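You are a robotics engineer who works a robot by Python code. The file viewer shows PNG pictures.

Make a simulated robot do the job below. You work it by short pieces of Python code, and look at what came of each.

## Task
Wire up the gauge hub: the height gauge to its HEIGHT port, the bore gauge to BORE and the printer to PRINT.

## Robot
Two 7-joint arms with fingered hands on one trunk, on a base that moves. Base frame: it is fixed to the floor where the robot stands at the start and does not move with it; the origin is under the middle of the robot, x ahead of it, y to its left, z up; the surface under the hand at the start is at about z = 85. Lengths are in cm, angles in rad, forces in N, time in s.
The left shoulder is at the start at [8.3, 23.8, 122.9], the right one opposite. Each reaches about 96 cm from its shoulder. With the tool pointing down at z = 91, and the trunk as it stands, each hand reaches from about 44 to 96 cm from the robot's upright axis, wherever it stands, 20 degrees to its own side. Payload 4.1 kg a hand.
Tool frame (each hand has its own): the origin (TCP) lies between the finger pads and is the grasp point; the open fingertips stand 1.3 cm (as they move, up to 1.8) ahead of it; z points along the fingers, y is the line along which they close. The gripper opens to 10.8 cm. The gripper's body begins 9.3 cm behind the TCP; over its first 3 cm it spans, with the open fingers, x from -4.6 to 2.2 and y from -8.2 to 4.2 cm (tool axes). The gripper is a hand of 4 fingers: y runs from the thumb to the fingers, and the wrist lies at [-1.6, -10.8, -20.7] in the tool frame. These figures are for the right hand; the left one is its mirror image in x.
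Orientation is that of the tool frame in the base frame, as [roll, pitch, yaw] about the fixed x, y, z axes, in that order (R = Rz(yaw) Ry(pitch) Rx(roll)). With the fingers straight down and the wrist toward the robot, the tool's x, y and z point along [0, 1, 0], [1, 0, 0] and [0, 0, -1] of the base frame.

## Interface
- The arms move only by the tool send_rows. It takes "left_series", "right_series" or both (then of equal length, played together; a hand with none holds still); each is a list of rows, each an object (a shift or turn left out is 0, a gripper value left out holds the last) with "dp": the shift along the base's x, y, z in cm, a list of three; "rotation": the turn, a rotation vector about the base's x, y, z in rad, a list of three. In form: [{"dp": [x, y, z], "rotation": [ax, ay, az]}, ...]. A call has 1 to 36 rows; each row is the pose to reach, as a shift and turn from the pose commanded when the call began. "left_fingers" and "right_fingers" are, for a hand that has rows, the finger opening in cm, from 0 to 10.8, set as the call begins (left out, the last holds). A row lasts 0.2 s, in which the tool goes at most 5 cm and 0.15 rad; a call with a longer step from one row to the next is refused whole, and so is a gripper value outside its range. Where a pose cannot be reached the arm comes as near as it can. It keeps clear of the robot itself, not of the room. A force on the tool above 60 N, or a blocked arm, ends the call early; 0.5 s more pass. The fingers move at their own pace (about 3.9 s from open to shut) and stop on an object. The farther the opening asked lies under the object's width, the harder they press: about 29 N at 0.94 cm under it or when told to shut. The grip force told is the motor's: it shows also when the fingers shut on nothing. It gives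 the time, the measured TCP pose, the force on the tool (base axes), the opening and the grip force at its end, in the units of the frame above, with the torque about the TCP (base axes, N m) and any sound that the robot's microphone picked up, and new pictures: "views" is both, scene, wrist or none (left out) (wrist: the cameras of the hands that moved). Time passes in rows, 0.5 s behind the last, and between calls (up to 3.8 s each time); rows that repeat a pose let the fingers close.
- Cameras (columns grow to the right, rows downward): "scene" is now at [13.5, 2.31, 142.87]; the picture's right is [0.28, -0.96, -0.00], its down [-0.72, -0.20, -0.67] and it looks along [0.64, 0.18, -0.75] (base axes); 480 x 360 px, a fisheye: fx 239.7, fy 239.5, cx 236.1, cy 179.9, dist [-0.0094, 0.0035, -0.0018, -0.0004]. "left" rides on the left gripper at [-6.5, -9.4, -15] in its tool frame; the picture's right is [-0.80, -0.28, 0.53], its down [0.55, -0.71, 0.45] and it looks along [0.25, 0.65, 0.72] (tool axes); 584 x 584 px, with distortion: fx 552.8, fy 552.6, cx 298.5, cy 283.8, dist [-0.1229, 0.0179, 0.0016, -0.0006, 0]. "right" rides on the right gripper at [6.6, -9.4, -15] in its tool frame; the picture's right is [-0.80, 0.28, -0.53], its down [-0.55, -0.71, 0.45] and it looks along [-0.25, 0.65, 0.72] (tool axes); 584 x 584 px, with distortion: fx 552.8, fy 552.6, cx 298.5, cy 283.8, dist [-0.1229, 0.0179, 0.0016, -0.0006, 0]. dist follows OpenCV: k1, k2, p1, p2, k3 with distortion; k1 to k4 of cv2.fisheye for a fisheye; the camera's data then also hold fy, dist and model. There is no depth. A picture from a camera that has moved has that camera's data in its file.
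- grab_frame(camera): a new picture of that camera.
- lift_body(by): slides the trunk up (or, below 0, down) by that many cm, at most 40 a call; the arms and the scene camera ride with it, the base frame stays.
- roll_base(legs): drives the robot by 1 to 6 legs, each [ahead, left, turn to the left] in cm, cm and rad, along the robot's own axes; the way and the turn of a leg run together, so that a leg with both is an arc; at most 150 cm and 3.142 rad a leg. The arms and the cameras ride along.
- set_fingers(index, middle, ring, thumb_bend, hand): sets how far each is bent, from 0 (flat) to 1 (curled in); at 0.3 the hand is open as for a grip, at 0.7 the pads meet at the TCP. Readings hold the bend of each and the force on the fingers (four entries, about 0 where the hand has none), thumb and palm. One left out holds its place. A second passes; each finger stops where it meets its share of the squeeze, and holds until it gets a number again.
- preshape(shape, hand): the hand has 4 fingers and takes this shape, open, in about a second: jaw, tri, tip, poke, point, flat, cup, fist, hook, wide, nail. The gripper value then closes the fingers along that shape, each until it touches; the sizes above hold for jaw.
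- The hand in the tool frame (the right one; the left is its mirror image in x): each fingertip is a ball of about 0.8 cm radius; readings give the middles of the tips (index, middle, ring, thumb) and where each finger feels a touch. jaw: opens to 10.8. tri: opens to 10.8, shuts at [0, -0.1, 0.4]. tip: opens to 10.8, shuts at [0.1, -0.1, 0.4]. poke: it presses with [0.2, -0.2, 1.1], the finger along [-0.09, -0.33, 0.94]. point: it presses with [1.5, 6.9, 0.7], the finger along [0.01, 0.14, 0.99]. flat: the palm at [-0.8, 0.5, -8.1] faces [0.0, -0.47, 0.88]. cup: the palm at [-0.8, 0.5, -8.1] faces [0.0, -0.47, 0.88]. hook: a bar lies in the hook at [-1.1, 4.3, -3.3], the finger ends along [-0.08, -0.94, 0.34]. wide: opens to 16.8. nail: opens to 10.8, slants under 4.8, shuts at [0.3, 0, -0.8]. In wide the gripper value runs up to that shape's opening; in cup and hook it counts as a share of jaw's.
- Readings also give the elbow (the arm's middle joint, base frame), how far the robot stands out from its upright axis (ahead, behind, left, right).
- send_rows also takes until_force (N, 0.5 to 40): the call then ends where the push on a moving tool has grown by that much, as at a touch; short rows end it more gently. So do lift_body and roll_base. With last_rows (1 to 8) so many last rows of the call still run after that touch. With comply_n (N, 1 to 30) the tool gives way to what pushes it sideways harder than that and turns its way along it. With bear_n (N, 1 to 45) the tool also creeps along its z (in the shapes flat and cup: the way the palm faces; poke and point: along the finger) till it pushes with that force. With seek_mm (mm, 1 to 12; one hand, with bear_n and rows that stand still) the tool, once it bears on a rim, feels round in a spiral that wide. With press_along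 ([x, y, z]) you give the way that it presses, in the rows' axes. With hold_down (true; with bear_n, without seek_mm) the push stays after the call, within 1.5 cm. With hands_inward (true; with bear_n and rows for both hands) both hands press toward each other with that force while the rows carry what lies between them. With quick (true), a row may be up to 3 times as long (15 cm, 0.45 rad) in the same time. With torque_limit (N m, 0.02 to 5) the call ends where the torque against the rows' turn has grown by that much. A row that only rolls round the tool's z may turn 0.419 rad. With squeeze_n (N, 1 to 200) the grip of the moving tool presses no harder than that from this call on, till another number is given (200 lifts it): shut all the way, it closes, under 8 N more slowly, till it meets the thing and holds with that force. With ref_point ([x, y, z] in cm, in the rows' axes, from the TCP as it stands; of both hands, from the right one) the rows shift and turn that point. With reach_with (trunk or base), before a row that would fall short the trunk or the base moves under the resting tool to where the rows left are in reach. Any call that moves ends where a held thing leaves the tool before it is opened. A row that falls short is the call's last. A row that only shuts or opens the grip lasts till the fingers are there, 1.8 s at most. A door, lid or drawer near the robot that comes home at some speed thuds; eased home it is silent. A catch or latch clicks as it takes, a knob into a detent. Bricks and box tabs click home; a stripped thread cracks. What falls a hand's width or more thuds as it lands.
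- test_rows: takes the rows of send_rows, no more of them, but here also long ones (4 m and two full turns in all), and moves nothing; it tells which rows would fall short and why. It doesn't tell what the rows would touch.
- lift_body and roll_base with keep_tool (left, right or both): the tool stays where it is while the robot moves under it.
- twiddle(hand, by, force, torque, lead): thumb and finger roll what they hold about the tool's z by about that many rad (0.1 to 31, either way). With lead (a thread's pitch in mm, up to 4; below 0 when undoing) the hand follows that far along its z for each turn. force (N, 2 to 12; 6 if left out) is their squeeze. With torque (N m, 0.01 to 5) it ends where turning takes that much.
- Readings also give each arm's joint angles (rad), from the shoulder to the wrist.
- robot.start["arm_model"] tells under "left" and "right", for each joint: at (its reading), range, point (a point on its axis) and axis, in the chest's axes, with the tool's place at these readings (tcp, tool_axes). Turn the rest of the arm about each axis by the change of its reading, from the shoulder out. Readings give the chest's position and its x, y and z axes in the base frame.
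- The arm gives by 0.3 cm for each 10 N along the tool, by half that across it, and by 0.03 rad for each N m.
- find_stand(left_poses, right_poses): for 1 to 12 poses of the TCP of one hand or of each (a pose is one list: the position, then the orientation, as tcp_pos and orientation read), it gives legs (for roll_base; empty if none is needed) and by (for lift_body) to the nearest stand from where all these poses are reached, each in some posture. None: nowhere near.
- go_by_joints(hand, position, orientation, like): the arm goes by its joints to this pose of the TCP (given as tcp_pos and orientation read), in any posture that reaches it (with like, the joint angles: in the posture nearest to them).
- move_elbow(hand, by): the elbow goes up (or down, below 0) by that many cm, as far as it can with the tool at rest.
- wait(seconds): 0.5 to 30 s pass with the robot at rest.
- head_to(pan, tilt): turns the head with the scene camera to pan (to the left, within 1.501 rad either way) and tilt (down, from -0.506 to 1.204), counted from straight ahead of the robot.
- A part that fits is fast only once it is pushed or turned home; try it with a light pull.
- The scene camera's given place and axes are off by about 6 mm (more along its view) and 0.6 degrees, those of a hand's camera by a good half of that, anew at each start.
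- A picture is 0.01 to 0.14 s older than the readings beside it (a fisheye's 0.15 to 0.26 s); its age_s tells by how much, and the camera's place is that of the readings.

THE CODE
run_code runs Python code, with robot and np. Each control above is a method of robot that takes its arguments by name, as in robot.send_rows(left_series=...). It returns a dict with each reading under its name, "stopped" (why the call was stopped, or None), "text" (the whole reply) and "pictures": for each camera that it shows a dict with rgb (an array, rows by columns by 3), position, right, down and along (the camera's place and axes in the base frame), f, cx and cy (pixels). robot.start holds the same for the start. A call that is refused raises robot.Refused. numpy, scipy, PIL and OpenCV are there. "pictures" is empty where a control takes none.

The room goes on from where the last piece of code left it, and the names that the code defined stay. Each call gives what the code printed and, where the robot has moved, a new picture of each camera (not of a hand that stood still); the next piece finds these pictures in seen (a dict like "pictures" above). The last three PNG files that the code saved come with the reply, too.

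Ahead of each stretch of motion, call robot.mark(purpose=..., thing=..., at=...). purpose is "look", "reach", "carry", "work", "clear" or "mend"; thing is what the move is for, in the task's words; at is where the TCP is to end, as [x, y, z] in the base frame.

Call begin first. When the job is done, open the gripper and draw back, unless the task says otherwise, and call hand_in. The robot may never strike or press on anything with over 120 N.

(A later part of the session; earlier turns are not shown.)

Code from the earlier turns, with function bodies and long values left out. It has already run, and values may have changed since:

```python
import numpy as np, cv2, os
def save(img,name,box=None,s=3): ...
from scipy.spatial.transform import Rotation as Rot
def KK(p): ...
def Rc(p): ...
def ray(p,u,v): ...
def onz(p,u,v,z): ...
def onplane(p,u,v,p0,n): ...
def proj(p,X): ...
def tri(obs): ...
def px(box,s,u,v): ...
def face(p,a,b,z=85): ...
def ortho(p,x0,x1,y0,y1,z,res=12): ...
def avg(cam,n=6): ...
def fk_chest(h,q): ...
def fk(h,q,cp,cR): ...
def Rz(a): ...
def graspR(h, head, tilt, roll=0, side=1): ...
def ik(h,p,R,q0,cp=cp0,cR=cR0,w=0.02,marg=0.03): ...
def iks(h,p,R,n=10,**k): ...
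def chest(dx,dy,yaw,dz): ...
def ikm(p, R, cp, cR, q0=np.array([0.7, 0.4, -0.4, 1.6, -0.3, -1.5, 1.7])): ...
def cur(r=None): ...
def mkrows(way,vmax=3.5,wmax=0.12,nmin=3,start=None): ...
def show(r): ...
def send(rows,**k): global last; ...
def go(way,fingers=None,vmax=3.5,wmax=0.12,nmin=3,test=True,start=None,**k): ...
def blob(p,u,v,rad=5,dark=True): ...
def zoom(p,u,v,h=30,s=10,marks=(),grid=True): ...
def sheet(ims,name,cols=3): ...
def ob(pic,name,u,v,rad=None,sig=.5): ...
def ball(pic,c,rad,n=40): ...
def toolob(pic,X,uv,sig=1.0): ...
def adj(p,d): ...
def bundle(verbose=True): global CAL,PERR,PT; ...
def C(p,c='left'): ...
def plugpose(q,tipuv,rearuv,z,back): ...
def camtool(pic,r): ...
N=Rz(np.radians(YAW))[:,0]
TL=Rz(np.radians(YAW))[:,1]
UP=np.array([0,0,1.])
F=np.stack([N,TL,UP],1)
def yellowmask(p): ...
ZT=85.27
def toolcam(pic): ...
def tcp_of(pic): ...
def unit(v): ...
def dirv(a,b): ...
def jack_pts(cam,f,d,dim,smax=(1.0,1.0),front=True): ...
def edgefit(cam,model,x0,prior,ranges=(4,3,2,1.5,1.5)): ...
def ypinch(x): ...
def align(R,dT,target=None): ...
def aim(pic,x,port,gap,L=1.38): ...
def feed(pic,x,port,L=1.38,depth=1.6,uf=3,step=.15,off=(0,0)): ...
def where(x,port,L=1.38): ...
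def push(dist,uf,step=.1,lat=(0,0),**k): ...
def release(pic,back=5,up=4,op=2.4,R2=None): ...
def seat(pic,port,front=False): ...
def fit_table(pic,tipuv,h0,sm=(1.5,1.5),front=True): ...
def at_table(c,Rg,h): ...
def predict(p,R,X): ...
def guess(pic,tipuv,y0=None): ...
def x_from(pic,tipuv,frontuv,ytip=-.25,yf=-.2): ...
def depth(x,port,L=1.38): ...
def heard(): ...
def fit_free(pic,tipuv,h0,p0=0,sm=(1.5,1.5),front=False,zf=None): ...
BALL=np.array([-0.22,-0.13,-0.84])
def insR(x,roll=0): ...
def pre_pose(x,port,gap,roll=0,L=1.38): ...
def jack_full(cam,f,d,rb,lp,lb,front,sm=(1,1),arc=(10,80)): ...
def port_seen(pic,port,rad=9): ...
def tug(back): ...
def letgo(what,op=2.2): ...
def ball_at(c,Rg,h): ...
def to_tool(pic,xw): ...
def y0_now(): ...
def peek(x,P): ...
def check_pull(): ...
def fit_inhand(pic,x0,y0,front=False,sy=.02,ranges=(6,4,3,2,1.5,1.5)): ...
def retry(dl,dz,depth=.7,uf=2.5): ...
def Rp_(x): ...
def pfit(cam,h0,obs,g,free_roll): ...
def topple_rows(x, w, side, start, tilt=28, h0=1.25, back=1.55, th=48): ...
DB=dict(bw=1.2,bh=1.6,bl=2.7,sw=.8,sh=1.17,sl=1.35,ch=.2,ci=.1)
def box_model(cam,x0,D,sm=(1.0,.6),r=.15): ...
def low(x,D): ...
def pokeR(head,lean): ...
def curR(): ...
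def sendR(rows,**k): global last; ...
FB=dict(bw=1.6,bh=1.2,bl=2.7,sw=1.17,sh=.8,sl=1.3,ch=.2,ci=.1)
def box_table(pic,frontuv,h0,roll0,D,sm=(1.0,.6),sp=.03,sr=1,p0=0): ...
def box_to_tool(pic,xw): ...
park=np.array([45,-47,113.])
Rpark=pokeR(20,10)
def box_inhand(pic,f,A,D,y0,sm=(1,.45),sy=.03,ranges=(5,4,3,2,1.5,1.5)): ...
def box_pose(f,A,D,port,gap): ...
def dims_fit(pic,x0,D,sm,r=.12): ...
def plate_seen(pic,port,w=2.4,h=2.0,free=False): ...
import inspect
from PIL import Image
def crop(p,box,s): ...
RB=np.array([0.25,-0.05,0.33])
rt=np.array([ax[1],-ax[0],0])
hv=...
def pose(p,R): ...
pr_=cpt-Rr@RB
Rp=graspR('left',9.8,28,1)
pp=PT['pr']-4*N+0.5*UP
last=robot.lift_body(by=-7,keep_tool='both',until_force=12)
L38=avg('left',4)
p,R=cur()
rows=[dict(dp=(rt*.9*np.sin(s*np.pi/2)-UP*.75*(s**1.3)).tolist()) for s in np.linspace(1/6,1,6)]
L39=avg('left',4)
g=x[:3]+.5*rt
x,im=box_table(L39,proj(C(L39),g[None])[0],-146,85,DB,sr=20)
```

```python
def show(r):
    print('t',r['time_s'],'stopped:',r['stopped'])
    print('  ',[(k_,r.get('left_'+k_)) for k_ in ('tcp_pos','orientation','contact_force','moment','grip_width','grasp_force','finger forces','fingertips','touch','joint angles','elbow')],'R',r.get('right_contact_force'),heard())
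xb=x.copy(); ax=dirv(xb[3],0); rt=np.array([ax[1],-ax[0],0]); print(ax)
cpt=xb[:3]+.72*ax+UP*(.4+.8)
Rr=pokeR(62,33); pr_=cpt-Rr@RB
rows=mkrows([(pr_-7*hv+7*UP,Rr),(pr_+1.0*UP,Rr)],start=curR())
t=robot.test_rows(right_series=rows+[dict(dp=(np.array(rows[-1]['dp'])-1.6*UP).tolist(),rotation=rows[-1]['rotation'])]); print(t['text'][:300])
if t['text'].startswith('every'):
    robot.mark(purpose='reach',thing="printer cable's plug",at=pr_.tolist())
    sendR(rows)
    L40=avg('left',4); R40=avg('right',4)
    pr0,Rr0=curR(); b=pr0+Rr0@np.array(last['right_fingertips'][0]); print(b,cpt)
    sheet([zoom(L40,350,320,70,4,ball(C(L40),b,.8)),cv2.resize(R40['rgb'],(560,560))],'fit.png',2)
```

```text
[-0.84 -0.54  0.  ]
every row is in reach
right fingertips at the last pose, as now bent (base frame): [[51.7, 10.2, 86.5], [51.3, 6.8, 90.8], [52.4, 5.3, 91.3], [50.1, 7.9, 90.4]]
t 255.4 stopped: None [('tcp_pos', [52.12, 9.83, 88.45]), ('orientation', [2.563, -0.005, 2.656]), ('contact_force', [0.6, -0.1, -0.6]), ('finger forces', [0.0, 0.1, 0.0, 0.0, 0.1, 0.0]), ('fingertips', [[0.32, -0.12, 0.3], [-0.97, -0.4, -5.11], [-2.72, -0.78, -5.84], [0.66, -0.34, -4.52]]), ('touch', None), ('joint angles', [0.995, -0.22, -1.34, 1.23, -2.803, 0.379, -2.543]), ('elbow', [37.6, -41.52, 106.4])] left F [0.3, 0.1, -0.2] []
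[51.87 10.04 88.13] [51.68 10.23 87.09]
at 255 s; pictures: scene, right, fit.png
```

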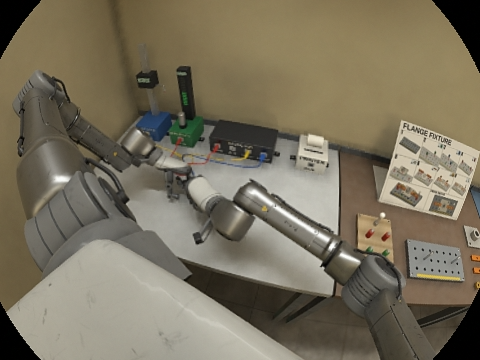

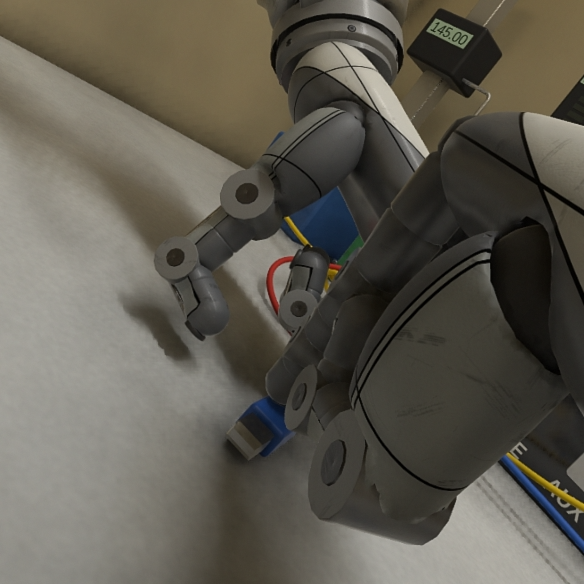

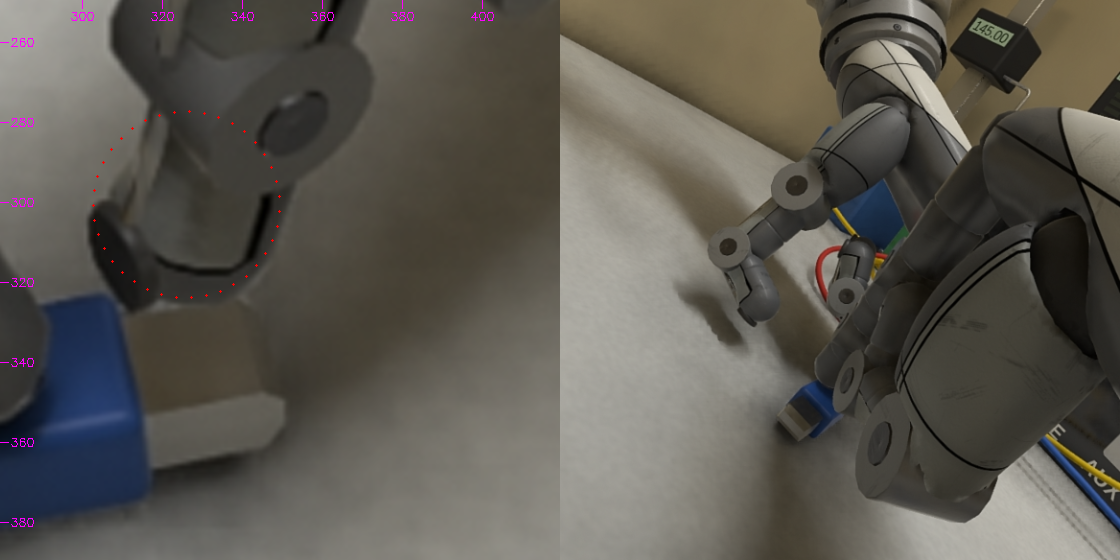

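```python
d=.17*rt+.15*ax-.75*UP
robot.mark(purpose='work',thing="printer cable's plug",at=(pr0+d).tolist())
rows=[dict(dp=(d*s).tolist()) for s in (.4,.75,1)]+[dict(dp=d.tolist())]*5
sendR(rows,bear_n=2.5,press_along=[0,0,-1],hold_down=True)
L41=avg('left',4); R41=avg('right',4)
sheet([zoom(L41,320,340,70,4),cv2.resize(R41['rgb'],(560,560))],'fit.png',2)
```

```text
t 257.2 stopped: None [('tcp_pos', [51.7, 9.95, 87.09]), ('orientation', [2.563, -0.005, 2.657]), ('contact_force', [0.9, 0.7, 1.8]), ('finger forces', [1.9, 0.1, 0.0, 0.1, 0.0, 0.1]), ('fingertips', [[0.33, -0.06, 0.26], [-0.97, -0.4, -5.11], [-2.72, -0.78, -5.84], [0.66, -0.34, -4.52]]), ('touch', [[0.03, 0.24, 1.01], None, None, None]), ('joint angles', [0.972, -0.23, -1.353, 1.203, -2.826, 0.351, -2.541]), ('elbow', [37.16, -41.55, 105.49])] left F [-0.1, -0.3, -0.2] []
at 257 s; pictures: scene, right, fit.png
```

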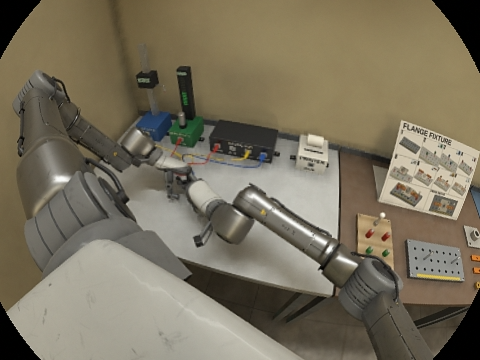

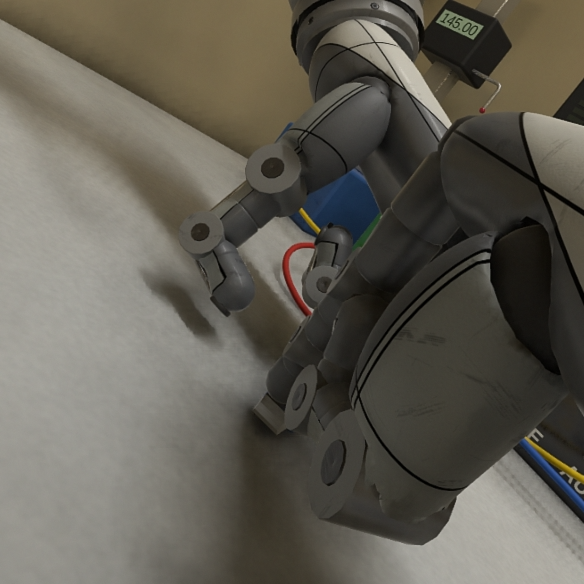

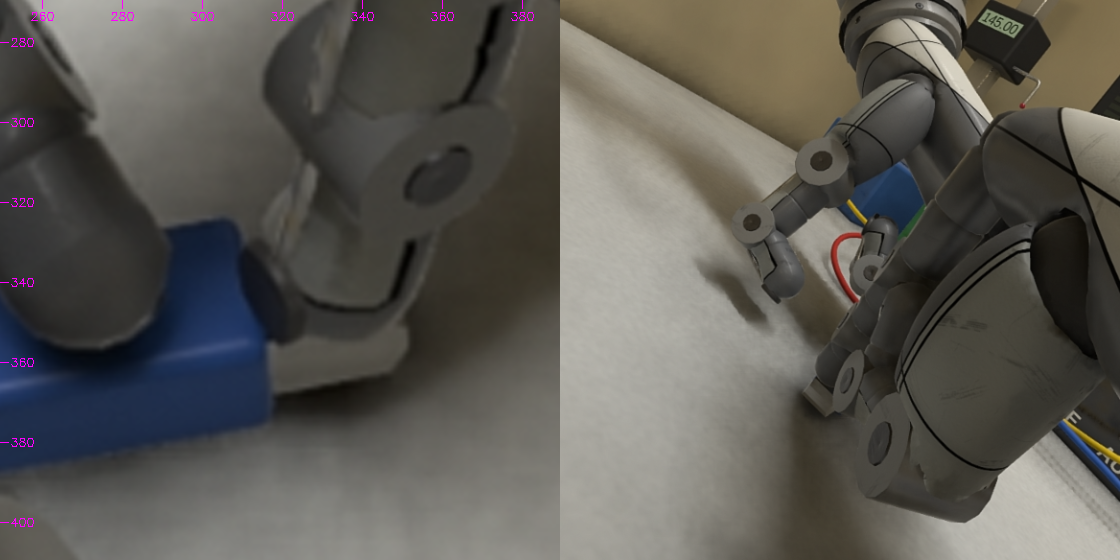

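```python
p,R=cur()
Rg=graspR('left',np.degrees(xb[3]),25,1)
c=xb[:3]-1.75*ax
pg=ball_at(c,Rg,.35); print(p,pg,p+R@BALL,pg+Rg@BALL)
b0=p+R@BALL
def mid(R1,R2,s): return Rot.from_rotvec(s*Rot.from_matrix(R2@R1.T).as_rotvec()).as_matrix()@R1
R1=mid(R,Rg,.25); R2=mid(R,Rg,.9)
b2_=pg+Rg@BALL
w1=np.r_[(b0+.22*(b2_-b0))[:2],b0[2]+.6]; w2=np.r_[(b0+.93*(b2_-b0))[:2],b0[2]+.45]
rows=mkrows([(w1-R1@BALL,R1),(w2-R2@BALL,R2),(pg,Rg)],vmax=.7)
print(len(rows),robot.test_rows(left_series=rows)['text'][:200])
robot.mark(purpose='reach',thing="printer cable's plug",at=pg.tolist())
send(rows,left_fingers=2.3)
L42=avg('left',4); R42=avg('right',4)
sheet([zoom(L42,320,380,70,4),cv2.resize(R42['rgb'],(560,560))],'fit.png',2)
```

```text
[52.01 12.76 86.43] [53.71 11.36 85.43] [52.07 13.01 87.27] [53.76 11.57 86.28]
9 every row is in reach
left fingertips at the last pose, as now bent (base frame): [[54.9, 9.8, 86.2], [55.9, 13.4, 89.7], [57.4, 14.8, 89.8], [52.7, 13.5, 86.2]]
t 259.5 stopped: None
   [('tcp_pos', [53.77, 11.51, 85.5]), ('orientation', [3.123, 0.432, 0.561]), ('contact_force', [0.2, -0.3, -0.2]), ('moment', [-0.01, 0.01, -0.01]), ('grip_width', 2.31), ('grasp_force', 0.0), ('finger forces', [0.0, 0.0, 0.0, 0.0, 0.0, 0.0]), ('fingertips', [[-0.19, 1.91, -0.74], [0.91, -0.43, -5.11], [2.71, -0.77, -6.0], [-0.03, -2.08, -0.96]]), ('touch', None), ('joint angles', [0.281, 1.672, -1.319, 1.688, -0.108, 0.677, 1.415]), ('elbow', [34.64, 32.13, 129.34])] R [-0.5, 0.0, 3.3] []
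at 259 s; pictures: scene, left, fit.png
```

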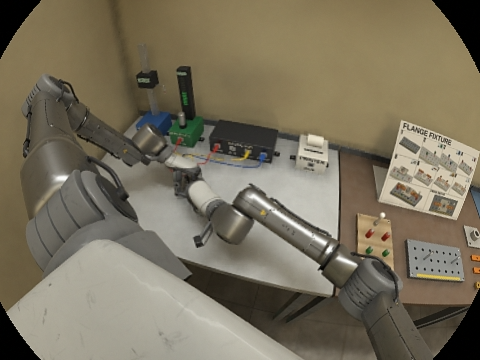

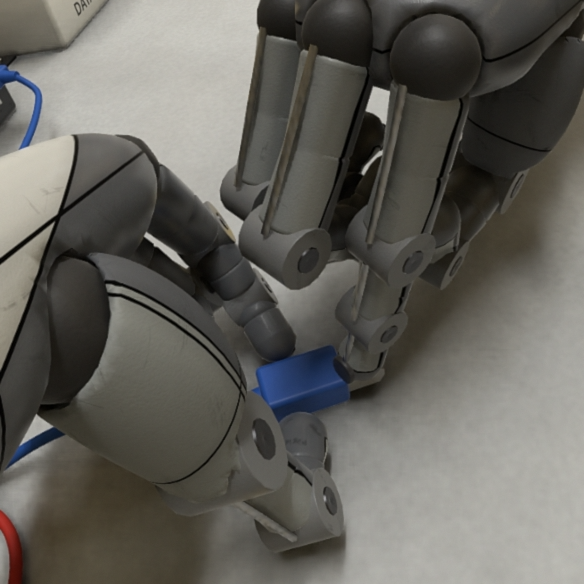

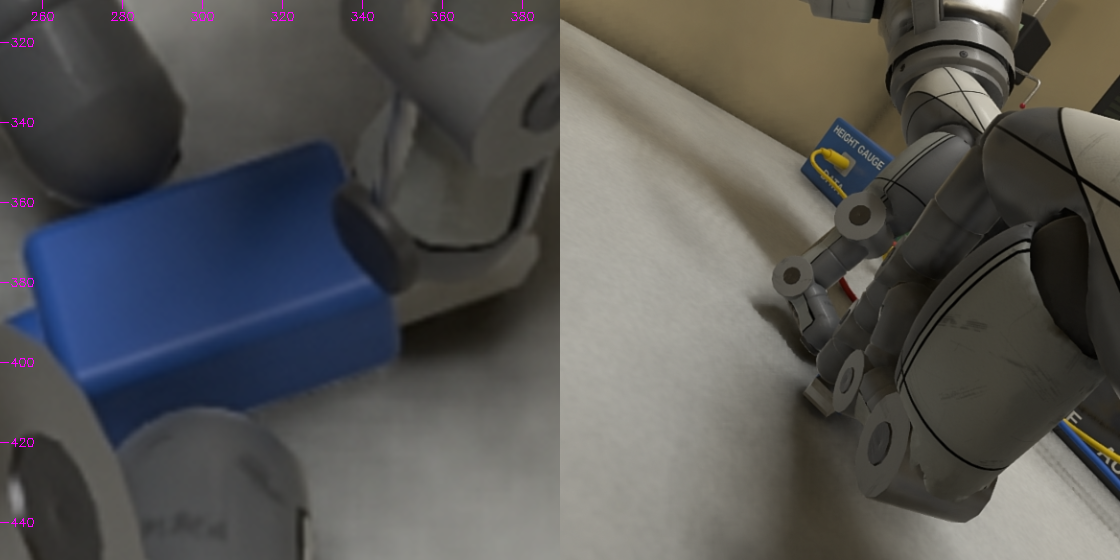

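```python
from scipy.optimize import least_squares
cam=C(L42)
loc=np.array([[0,.78,.58],[-2.68,.78,.58],[-2.68,-.78,.58],[0,-.78,.58],[0,-.8,-.58]]); uv=np.array([[332,344.5],[255.5,369.5],[269.5,407],[347,381],[350,399.5]])
def res(x): return np.r_[(proj(cam,x[:3]+loc@Rp_(x).T)-uv).ravel(),(low(x,FB)-ZT)/.02]
x0=np.r_[xb[:4],0,0]; s=least_squares(res,x0); print(s.x[:3],np.degrees(s.x[3:]),np.round(s.fun,1))
x2,im=box_table(L42,proj(cam,s.x[:3][None])[0],np.degrees(s.x[3]),np.degrees(s.x[5]),FB,sp=.2,p0=np.degrees(s.x[4]))
sheet([im],'fit.png',1)
```

```text
[52.48 10.36 85.89] [-146.05   -2.69   -0.85] [-0.3 -0.5  0.  -0.4 -1.3  0.8  1.5 -0.4  0.1  0.3 -0.2]
front [52.44 10.36 85.94] [-149.43    1.69   -4.15] 0.3686490852235998
at 259 s; pictures: fit.png
```

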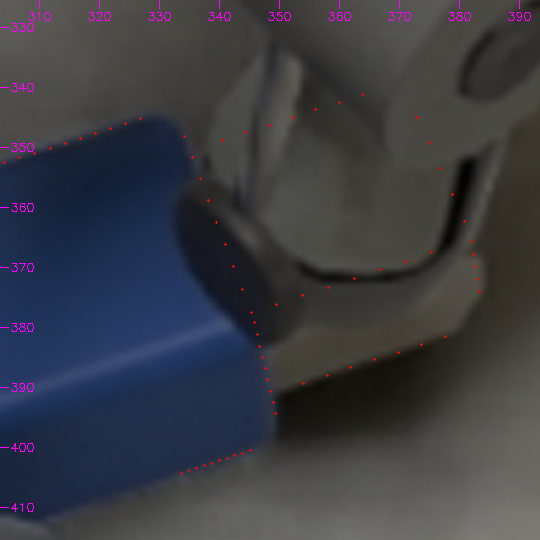

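```python
xb2=s.x.copy(); ax=dirv(xb2[3],0); rt=np.array([ax[1],-ax[0],0])
p,R=cur(); c=xb2[:3]-1.72*ax
d=(c-(p+R@BALL)); d[2]=-.2; print(d)
robot.mark(purpose='reach',thing="printer cable's plug",at=(p+d).tolist())
rot=[0,0,float(np.radians(2))]
send([dict(dp=(d*.6).tolist(),rotation=[0,0,.02]),dict(dp=d.tolist(),rotation=rot)]+[dict(dp=d.tolist(),rotation=rot)]*2,bear_n=4,press_along=[0,0,-1])
send([dict(dp=[0,0,0])]*4,left_fingers=0,squeeze_n=8,bear_n=2.5,press_along=[0,0,-1])
L43=avg('left',4); R43=avg('right',4)
sheet([zoom(L43,320,380,70,4),cv2.resize(R43['rgb'],(560,560))],'fit.png',2)
```

```text
[ 0.09 -0.39 -0.2 ]
t 260.8 stopped: None
   [('tcp_pos', [53.65, 11.13, 85.1]), ('orientation', [3.125, 0.433, 0.594]), ('contact_force', [0.0, 1.4, 5.4]), ('moment', [0.05, 0.03, -0.02]), ('grip_width', 2.33), ('grasp_force', 0.2), ('finger forces', [0.0, 0.0, 0.0, 0.1, 4.8, 0.0]), ('fingertips', [[-0.19, 1.91, -0.74], [0.91, -0.43, -5.11], [2.71, -0.77, -6.0], [-0.03, -2.08, -0.96]]), ('touch', [None, None, None, [0.5, -1.44, -0.08]]), ('joint angles', [0.269, 1.669, -1.314, 1.7, -0.086, 0.646, 1.415]), ('elbow', [34.53, 32.46, 128.81])] R [-0.2, 1.1, 2.9] []
t 262.7 stopped: None
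   [('tcp_pos', [53.97, 11.13, 85.08]), ('orientation', [3.123, 0.433, 0.594]), ('contact_force', [-0.4, 0.2, 2.4]), ('moment', [0.02, 0.02, 0.02]), ('grip_width', 1.29), ('grasp_force', 9.0), ('finger forces', [7.1, 0.0, 0.0, 0.0, 7.4, 0.0]), ('fingertips', [[-0.17, 1.3, -0.76], [0.88, -0.28, -6.31], [2.68, -0.58, -6.93], [-0.09, -1.51, -0.9]]), ('touch', [[-0.11, 0.8, -0.57], None, None, [-0.01, -0.94, -0.83]]), ('joint angles', [0.269, 1.667, -1.314, 1.698, -0.086, 0.646, 1.415]), ('elbow', [34.49, 32.53, 128.97])] R [-0.6, -1.4, 2.3] []
at 263 s; pictures: scene, left, fit.png
```

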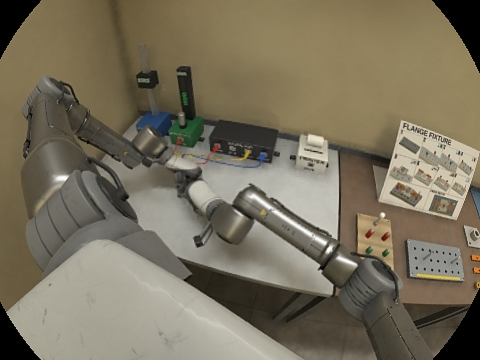

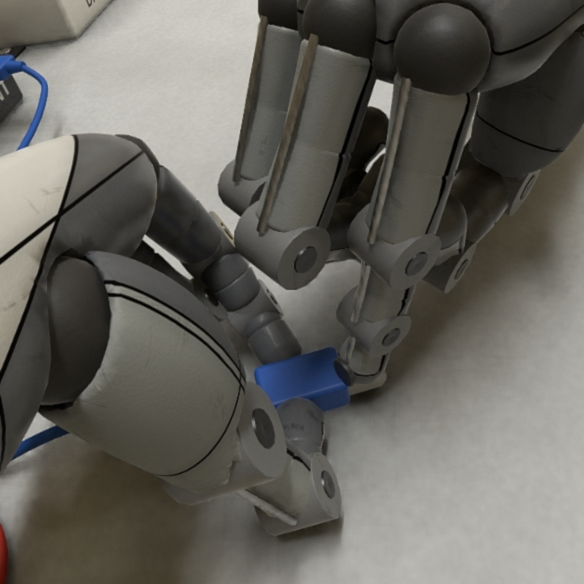

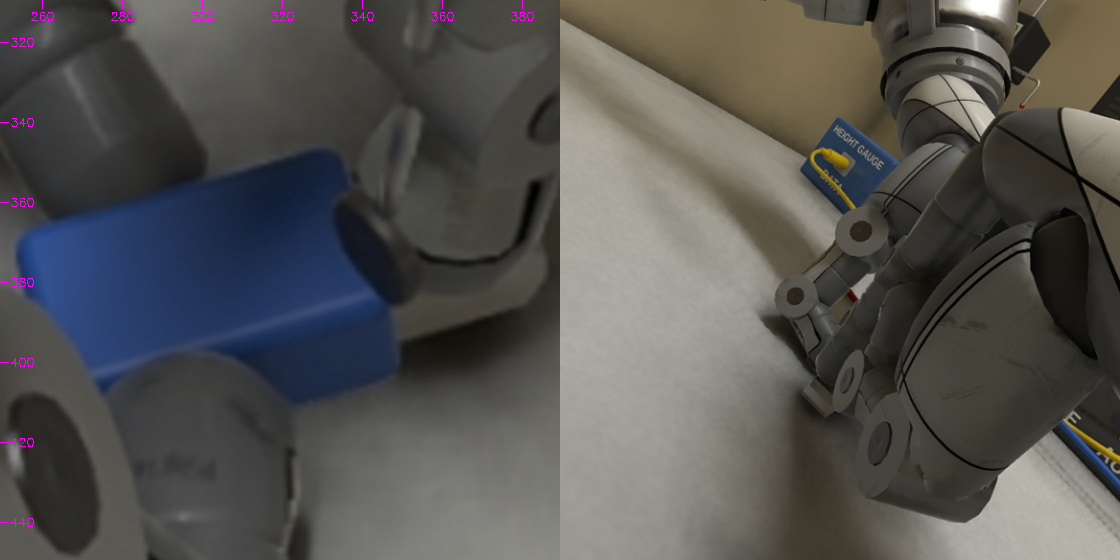

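```python
pr0,Rr0=curR()
rows=mkrows([(pr0+1.8*UP+.6*ax,Rr0),(pr0-7*hv+8*UP,Rr0),(park,Rpark)],start=(pr0,Rr0))
t=robot.test_rows(right_series=rows); print(len(rows),t['text'][:200])
robot.mark(purpose='clear',thing="printer cable's plug",at=park.tolist())
sendR(rows)
L44=avg('left',6)
g=np.array([[342,378]])
x3,im=box_table(L44,g[0],-146,0,FB,sp=.3,p0=-4,sr=.3)
f,A=box_to_tool(L44,x3); print(y0_now())
f,A,im2=box_inhand(L44,f,A,FB,-.13)
sheet([im,im2],'fit.png',2)
```

```text
25 every row is in reach
right fingertips at the last pose, as now bent (base frame): [[45.1, -46.7, 112.6], [44.1, -48.3, 117.9], [44.2, -50.1, 118.6], [43.8, -46.7, 117.3]]
t 268.2 stopped: None [('tcp_pos', [45.05, -46.87, 112.94]), ('orientation', [2.967, 0.003, 1.92]), ('contact_force', [-0.3, 0.4, 0.1]), ('finger forces', [0.0, 0.0, 0.1, 0.1, 0.1, 0.0]), ('fingertips', [[0.31, -0.02, 0.28], [-0.97, -0.4, -5.11], [-2.72, -0.78, -5.84], [0.66, -0.34, -4.52]]), ('touch', None), ('joint angles', [1.087, 1.183, -0.733, 2.44, -2.004, 1.234, -2.272]), ('elbow', [21.5, -84.4, 127.56])] left F [0.0, -0.1, 3.5] []
front [52.4  10.48 85.9 ] [-148.85    0.17    0.38] 0.23850585677996058
ball in plug frame [-1.62 -0.    0.09] pinch axis in plug frame [-0.06  1.    0.01]
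-0.235
front [-1.68 -0.28 -0.18] change ypr [-0.12  0.05 -0.31] axis [-0.91 -0.06  0.41] pinch axis in plug [-0.06  1.    0.02] ball [-1.61  0.05 -0.01] rms 0.19
at 268 s; pictures: scene, right, fit.png
```

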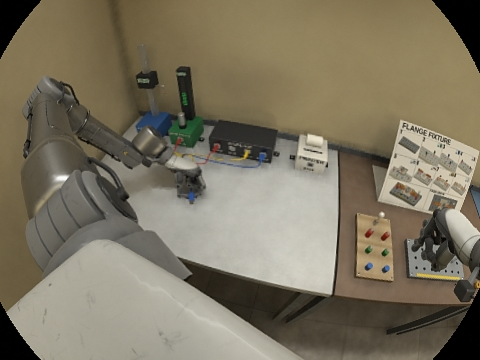

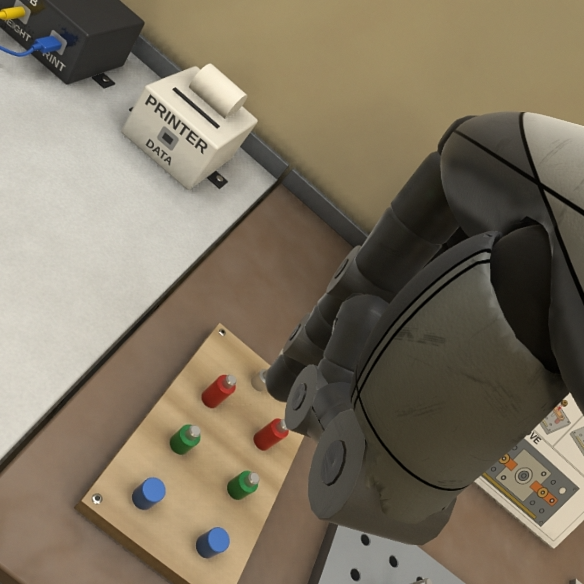

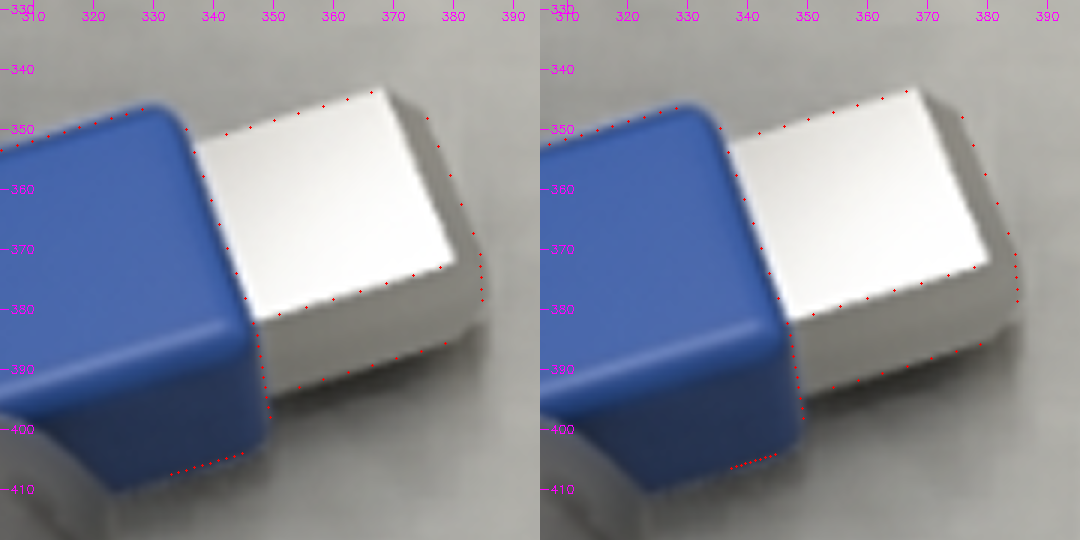

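```python
R45=avg('right',6)
p,R=cur()
pe,Re=box_pose(f,A,FB,PT['pr'],1.3); print(pe)
Rh=lambda h: Rz(np.radians(h-9.8))@Re
way=[(p+2*UP+np.array([0,-.6,0]),Rh(-143)),(np.array([57,0,88.3]),Rh(-115)),(np.array([64,-13,88.3]),Rh(-95))]
rows=mkrows(way,3.5,.12); print(len(rows),robot.test_rows(left_series=rows)['text'][:100])
robot.mark(purpose='carry',thing="printer cable's plug",at=pe.tolist())
send(rows,left_fingers=0,squeeze_n=12,until_force=6)
L45=avg('left',4); S=avg('scene',8)
Image.fromarray(ortho(C(S,'scene'),45,88,-28,50,85.5,16)).save('c.png')
f,A,im2=box_inhand(L45,f,A,FB,-.18)
sheet([zoom(R45,167,138,25,11),im2],'fit.png',2)
```

```text
[ 77.67 -20.9   88.33]
13 every row is in reach
left fingertips at the last pose, as now bent (base frame): [[65.1, -13.0, 89.
t 280.6 stopped: None
   [('tcp_pos', [63.83, -13.07, 88.19]), ('orientation', [3.128, 0.424, 1.534]), ('contact_force', [0.0, 1.5, 0.1]), ('moment', [0.0, -0.01, -0.01]), ('grip_width', 1.31), ('grasp_force', 5.6), ('finger forces', [5.1, 0.0, 0.0, 0.0, 5.2, 0.0]), ('fingertips', [[-0.25, 1.35, -0.69], [0.93, -0.15, -6.28], [2.63, -0.41, -7.04], [-0.13, -1.47, -1.02]]), ('touch', [[-0.17, 0.78, -0.81], None, None, [-0.14, -0.84, -0.78]]), ('joint angles', [0.084, 0.995, -0.637, 2.229, 0.253, -0.988, 1.485]), ('elbow', [33.53, 25.18, 105.43])] R [0.2, 0.1, 0.2] []
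front [-1.74 -0.32 -0.37] change ypr [-0.21  3.02 -2.75] axis [-0.93 -0.06  0.37] pinch axis in plug [-0.06  1.    0.07] ball [-1.6   0.1  -0.11] rms 0.14
Traceback (most recent call last):
  File "code117", line 12, in <module>
    sheet([zoom(R45,167,138,25,11),im2],'fit.png',2)
    ~~~~~^^^^^^^^^^^^^^^^^^^^^^^^^^^^^^^^^^^^^^^^^^^
  File "code11", line 28, in sheet
    Image.fromarray(np.vstack([np.hstack(ims[i:i+cols]) for i in range(0,len(ims),cols)])).save(name)
                               ~~~~~~~~~^^^^^^^^^^^^^^^
ValueError: all the input array dimensions except for the concatenation axis must match exactly, but along dimension 0, the array at index 0 has size 550 and the array at index 1 has size 540
at 281 s; pictures: scene, left, c.png
```

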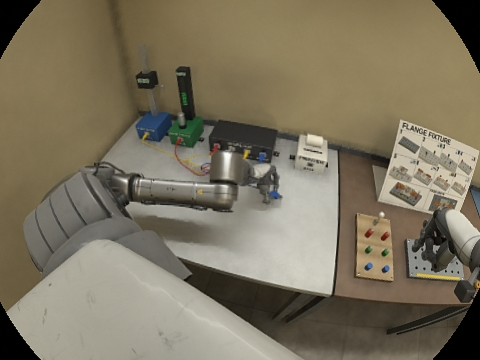

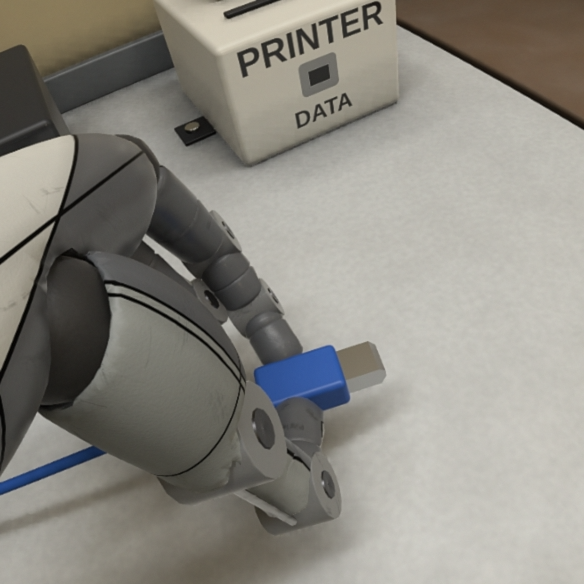

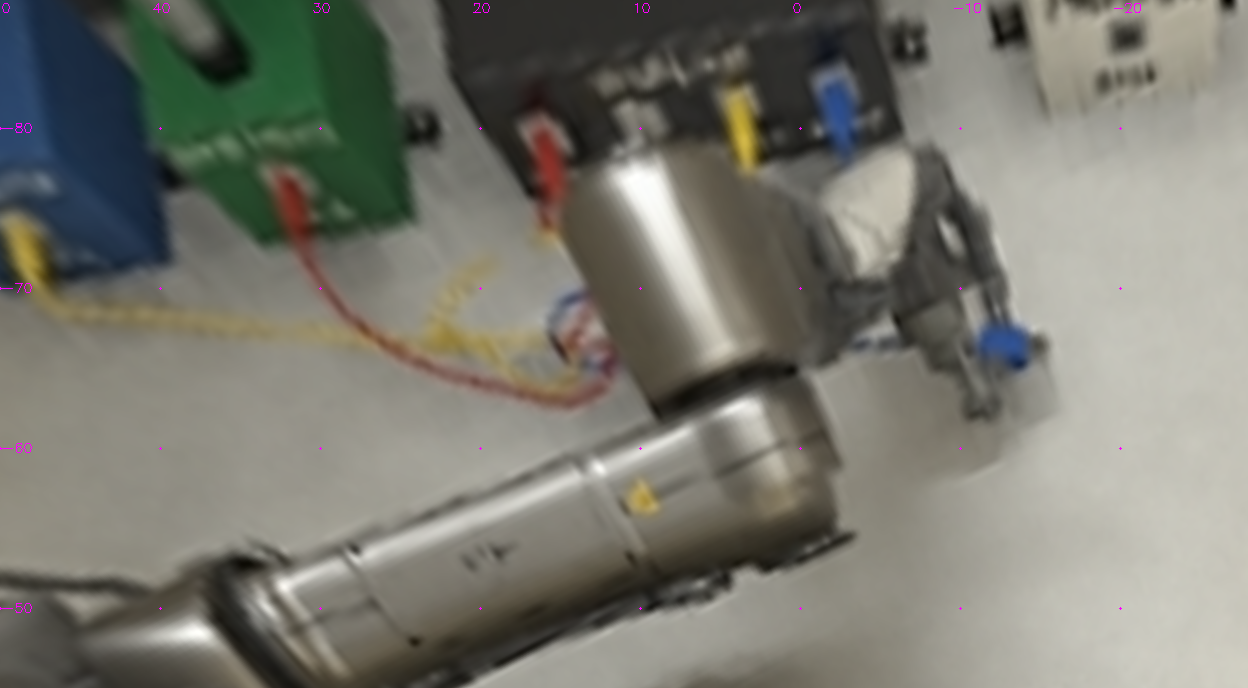

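```python
p,R=cur()
way=[(np.array([68,-19.5,88.3]),Rh(-90)),(np.array([72,-24.3,88.3]),Rh(-82))]
rows=mkrows(way,1.5,.12); print(len(rows),robot.test_rows(left_series=rows)['text'][:100])
send(rows,until_force=4.5)
L46=avg('left',4); S=avg('scene',8)
Image.fromarray(ortho(C(S,'scene'),45,88,-28,50,85.5,16)).save('c.png')
f,A,im2=box_inhand(L46,f,A,FB,-.18)
sheet([zoom(L45,319,75,30,9),im2],'fit.png',2)
```

```text
14 every row is in reach
left fingertips at the last pose, as now bent (base frame): [[73.3, -24.0, 89.
t 286.8 stopped: None
   [('tcp_pos', [71.89, -24.26, 88.2]), ('orientation', [3.122, 0.43, 1.765]), ('contact_force', [-0.3, 2.3, 0.4]), ('moment', [-0.04, -0.01, 0.02]), ('grip_width', 1.26), ('grasp_force', 11.8), ('finger forces', [11.0, 0.0, 0.1, 0.1, 10.9, 0.1]), ('fingertips', [[-0.13, 1.27, -0.75], [0.91, -0.22, -6.4], [2.71, -0.46, -7.11], [-0.14, -1.48, -0.9]]), ('touch', [[-0.17, 0.81, -0.81], None, None, [-0.12, -0.92, -0.86]]), ('joint angles', [0.382, 0.653, -0.74, 1.972, 0.108, -1.283, 1.635]), ('elbow', [41.29, 11.96, 99.27])] R [0.0, -0.2, -0.4] []
front [-1.72 -0.29 -0.39] change ypr [0.67 0.55 2.93] axis [-0.93 -0.05  0.36] pinch axis in plug [-0.05  1.    0.02] ball [-1.57  0.08 -0.11] rms 0.14
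at 287 s; pictures: scene, left, c.png, fit.png
```

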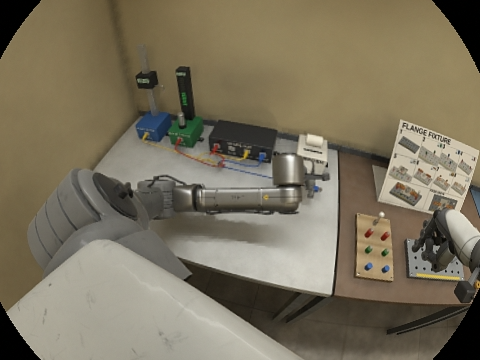

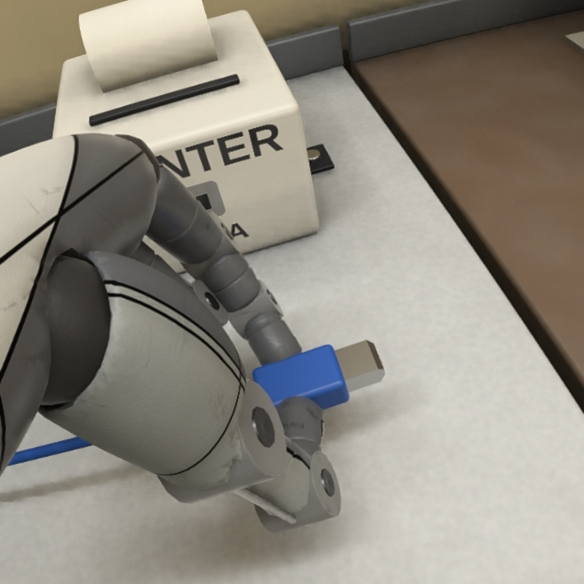

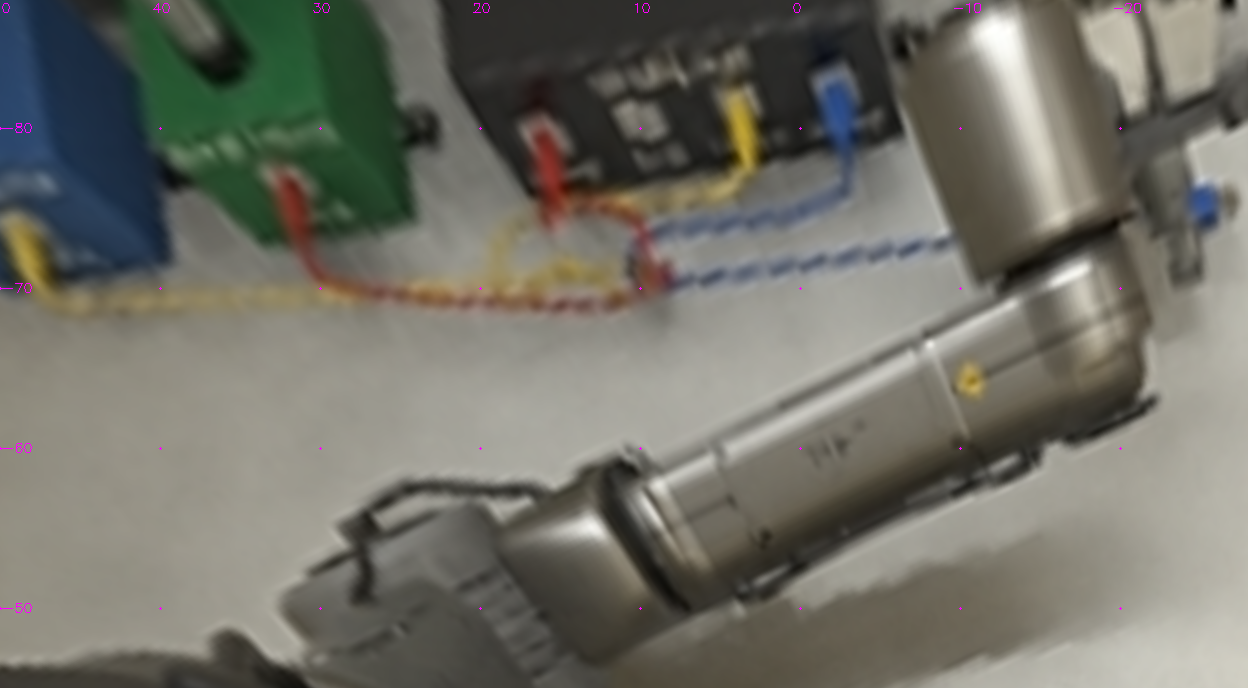

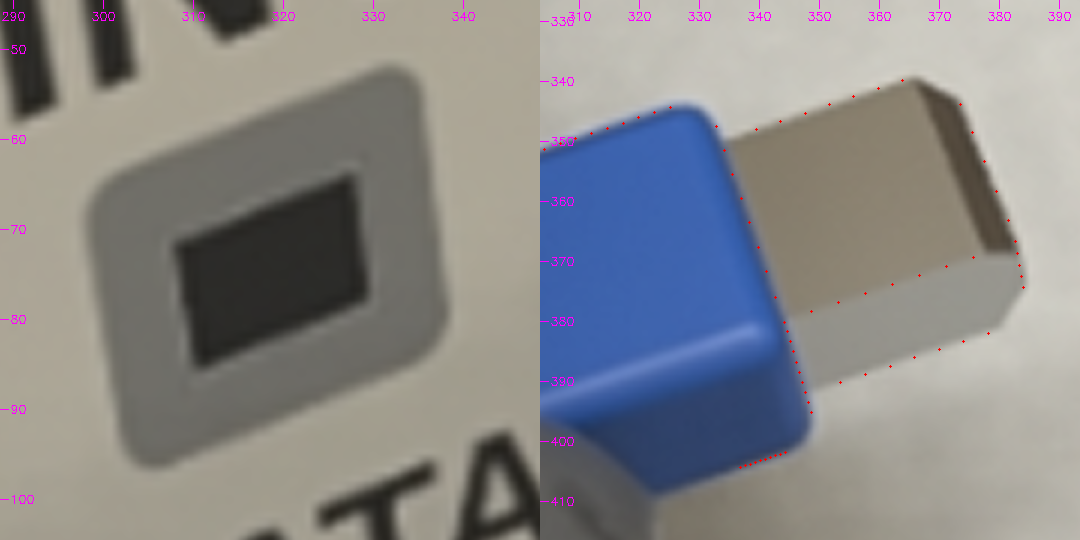

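```python
pe,Re=box_pose(f,A,FB,PT['pr'],1.3); print(pe)
Rh=lambda h: Rz(np.radians(h-9.8))@Re
way=[(np.array([72.6,-26.3,88.2]),Rh(-76)),(np.array([74.5,-23.6,88.2]),Rh(-48)),(pe+np.array([-1,-.8,0]),Rh(-12)),(pe,Re)]
rows=mkrows(way,1.2,.11); print(len(rows),robot.test_rows(left_series=rows)['text'][:100])
robot.mark(purpose='carry',thing="printer cable's plug",at=pe.tolist())
send(rows,until_force=4.5)
L47=avg('left',6); S=avg('scene',8)
Image.fromarray(ortho(C(S,'scene'),45,88,-28,50,85.5,16)).save('c.png')
f,A,im2=box_inhand(L47,f,A,FB,-.18)
u=proj(C(L47),PT['pr'][None])[0]
sheet([zoom(L47,*u,45,6,[u]),im2],'fit.png',2)
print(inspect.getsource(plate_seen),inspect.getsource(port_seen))
```

```text
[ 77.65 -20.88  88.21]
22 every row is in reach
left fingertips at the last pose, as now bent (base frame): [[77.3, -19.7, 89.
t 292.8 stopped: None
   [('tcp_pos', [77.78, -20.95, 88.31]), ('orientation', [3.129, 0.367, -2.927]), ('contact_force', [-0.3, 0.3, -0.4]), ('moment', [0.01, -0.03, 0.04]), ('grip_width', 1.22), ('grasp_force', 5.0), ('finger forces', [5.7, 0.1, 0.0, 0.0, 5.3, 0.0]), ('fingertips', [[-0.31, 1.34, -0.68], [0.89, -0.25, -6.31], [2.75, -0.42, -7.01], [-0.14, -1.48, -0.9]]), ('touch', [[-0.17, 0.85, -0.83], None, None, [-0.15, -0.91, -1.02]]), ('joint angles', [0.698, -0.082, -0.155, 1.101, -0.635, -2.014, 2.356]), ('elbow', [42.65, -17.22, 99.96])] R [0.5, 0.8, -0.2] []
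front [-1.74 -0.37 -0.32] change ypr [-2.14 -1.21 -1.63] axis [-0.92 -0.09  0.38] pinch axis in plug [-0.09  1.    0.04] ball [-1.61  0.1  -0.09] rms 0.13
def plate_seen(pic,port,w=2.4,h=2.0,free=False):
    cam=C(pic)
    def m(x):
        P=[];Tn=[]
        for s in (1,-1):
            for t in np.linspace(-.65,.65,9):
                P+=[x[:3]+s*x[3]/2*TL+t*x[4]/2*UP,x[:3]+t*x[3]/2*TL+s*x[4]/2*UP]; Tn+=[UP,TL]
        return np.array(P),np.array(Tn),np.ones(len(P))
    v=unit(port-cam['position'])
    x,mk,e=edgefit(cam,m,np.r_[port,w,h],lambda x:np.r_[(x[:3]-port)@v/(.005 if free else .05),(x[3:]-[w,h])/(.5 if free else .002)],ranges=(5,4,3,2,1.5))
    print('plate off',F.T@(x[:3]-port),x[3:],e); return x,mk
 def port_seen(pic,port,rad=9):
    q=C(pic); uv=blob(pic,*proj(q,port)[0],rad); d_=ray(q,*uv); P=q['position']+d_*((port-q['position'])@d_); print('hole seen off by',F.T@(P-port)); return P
at 293 s; pictures: scene, left, c.png, fit.png
```

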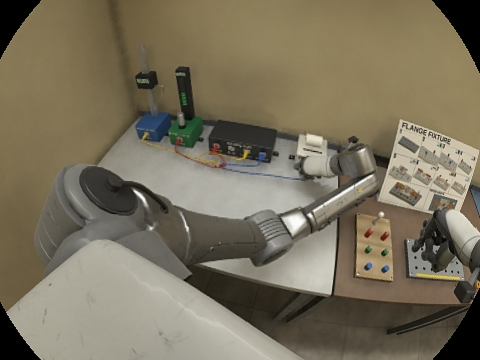

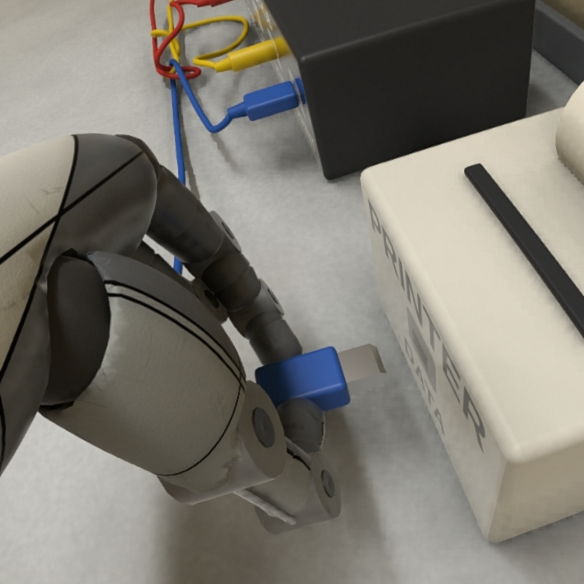

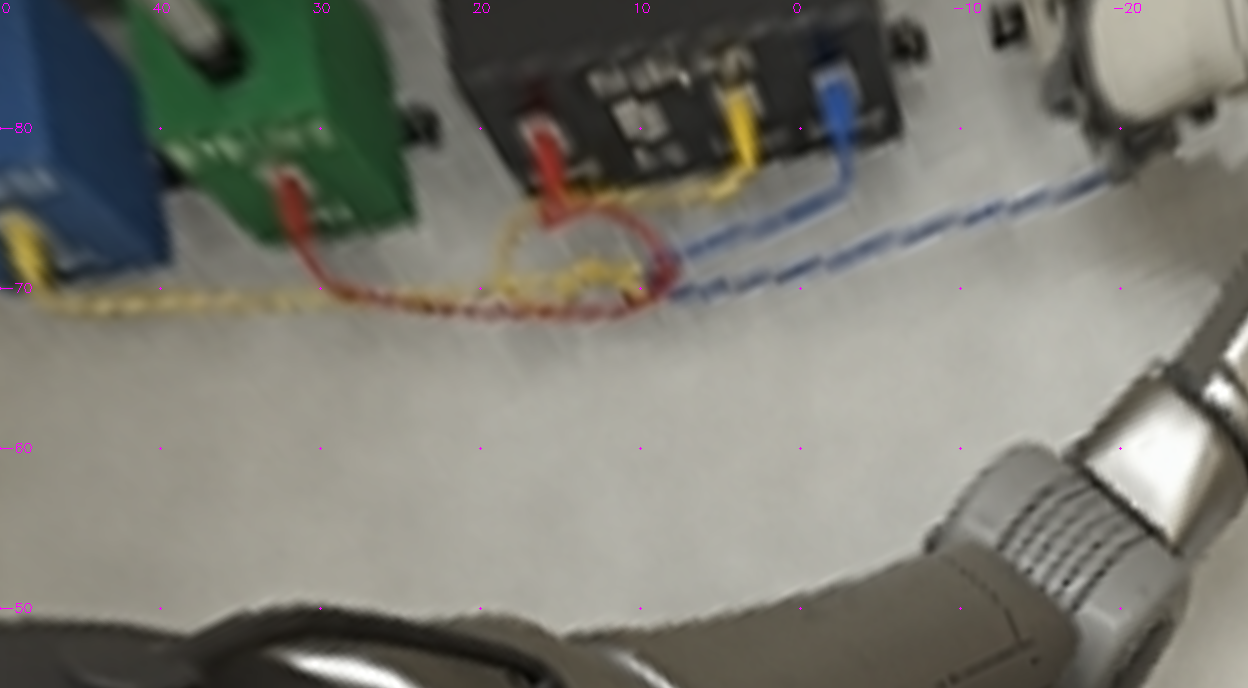

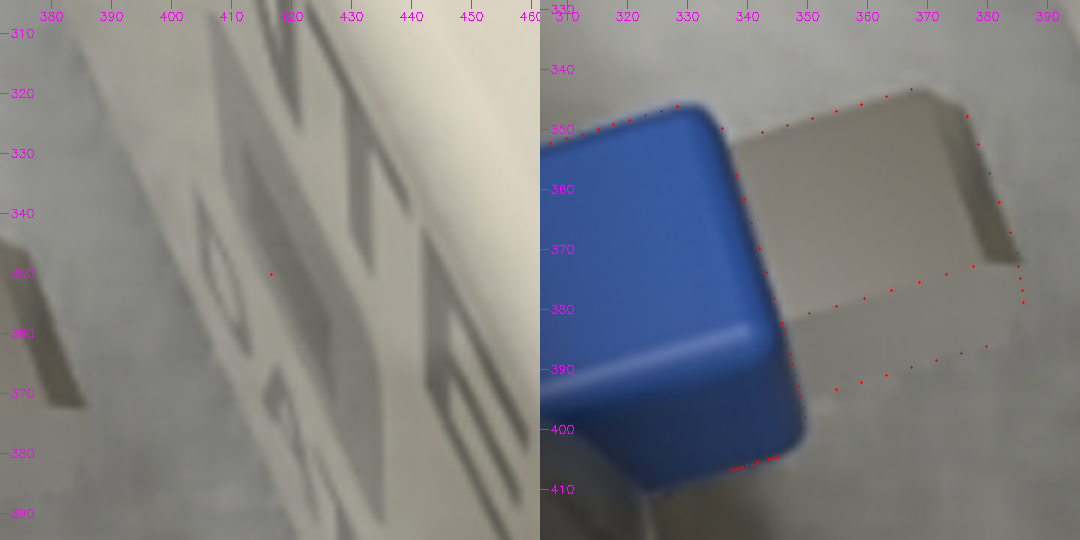

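```python
def tri2(obs):
    Am=np.zeros((3,3)); bm=np.zeros(3)
    for cam,uv in obs:
        d=unit(ray(cam,*uv)); M=np.eye(3)-np.outer(d,d); Am+=M; bm+=M@cam['position']
    P=np.linalg.solve(Am,bm); print('tri',P,[np.round(proj(c,P[None])[0]-uv,1) for c,uv in obs]); return P
x45,mk45=plate_seen(L45,PT['pr'],1.3,.87,True)
x47,mk47=plate_seen(L47,PT['pr']+.1*N,1.3,.87,True)
x47b,mk47b=plate_seen(L47,x47[:3],2.4,2.0,True)
x45b,mk45b=plate_seen(L45,x45[:3],2.4,2.0,True)
P=tri2([(C(L45),proj(C(L45),x45[:3][None])[0]),(C(L47),proj(C(L47),x47[:3][None])[0])]); print(F.T@(P-PT['pr']))
sheet([zoom(L45,319,75,30,9,np.vstack([mk45,mk45b])),zoom(L47,420,350,45,6,np.vstack([mk47,mk47b])),zoom(L46,205,200,30,9,proj(C(L46),np.array([P+a*TL*.65+b*UP*.43 for a in (1,-1) for b in (1,-1)])))],'fit.png',3)
pe,Re=box_pose(f,A,FB,P,-2)
print(robot.test_rows(left_series=mkrows([(pe,Re)],.5))['text'])
```

```text
plate off [-0.02  0.08 -0.1 ] [1.28 0.88] 0.10543074696812618
plate off [-0.15  0.06  0.  ] [0.83 0.  ] 0.35001791853993436
plate off [-0.01  0.34  0.2 ] [2.36 1.82] 0.6637933141360067
plate off [0.01 0.01 0.01] [2.4  2.05] 0.10276879268251783
tri [ 81.64 -20.32  89.11] [array([-0.2, -0.1]), array([-0.1,  0.3])]
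[-0.04  0.1  -0.08]
every row is in reach
left fingertips at the last pose, as now bent (base frame): [[80.4, -18.9, 89.0], [77.7, -21.4, 93.6], [75.9, -22.1, 93.6], [80.9, -21.7, 89.0]]
at 293 s; pictures: scene, fit.png
```

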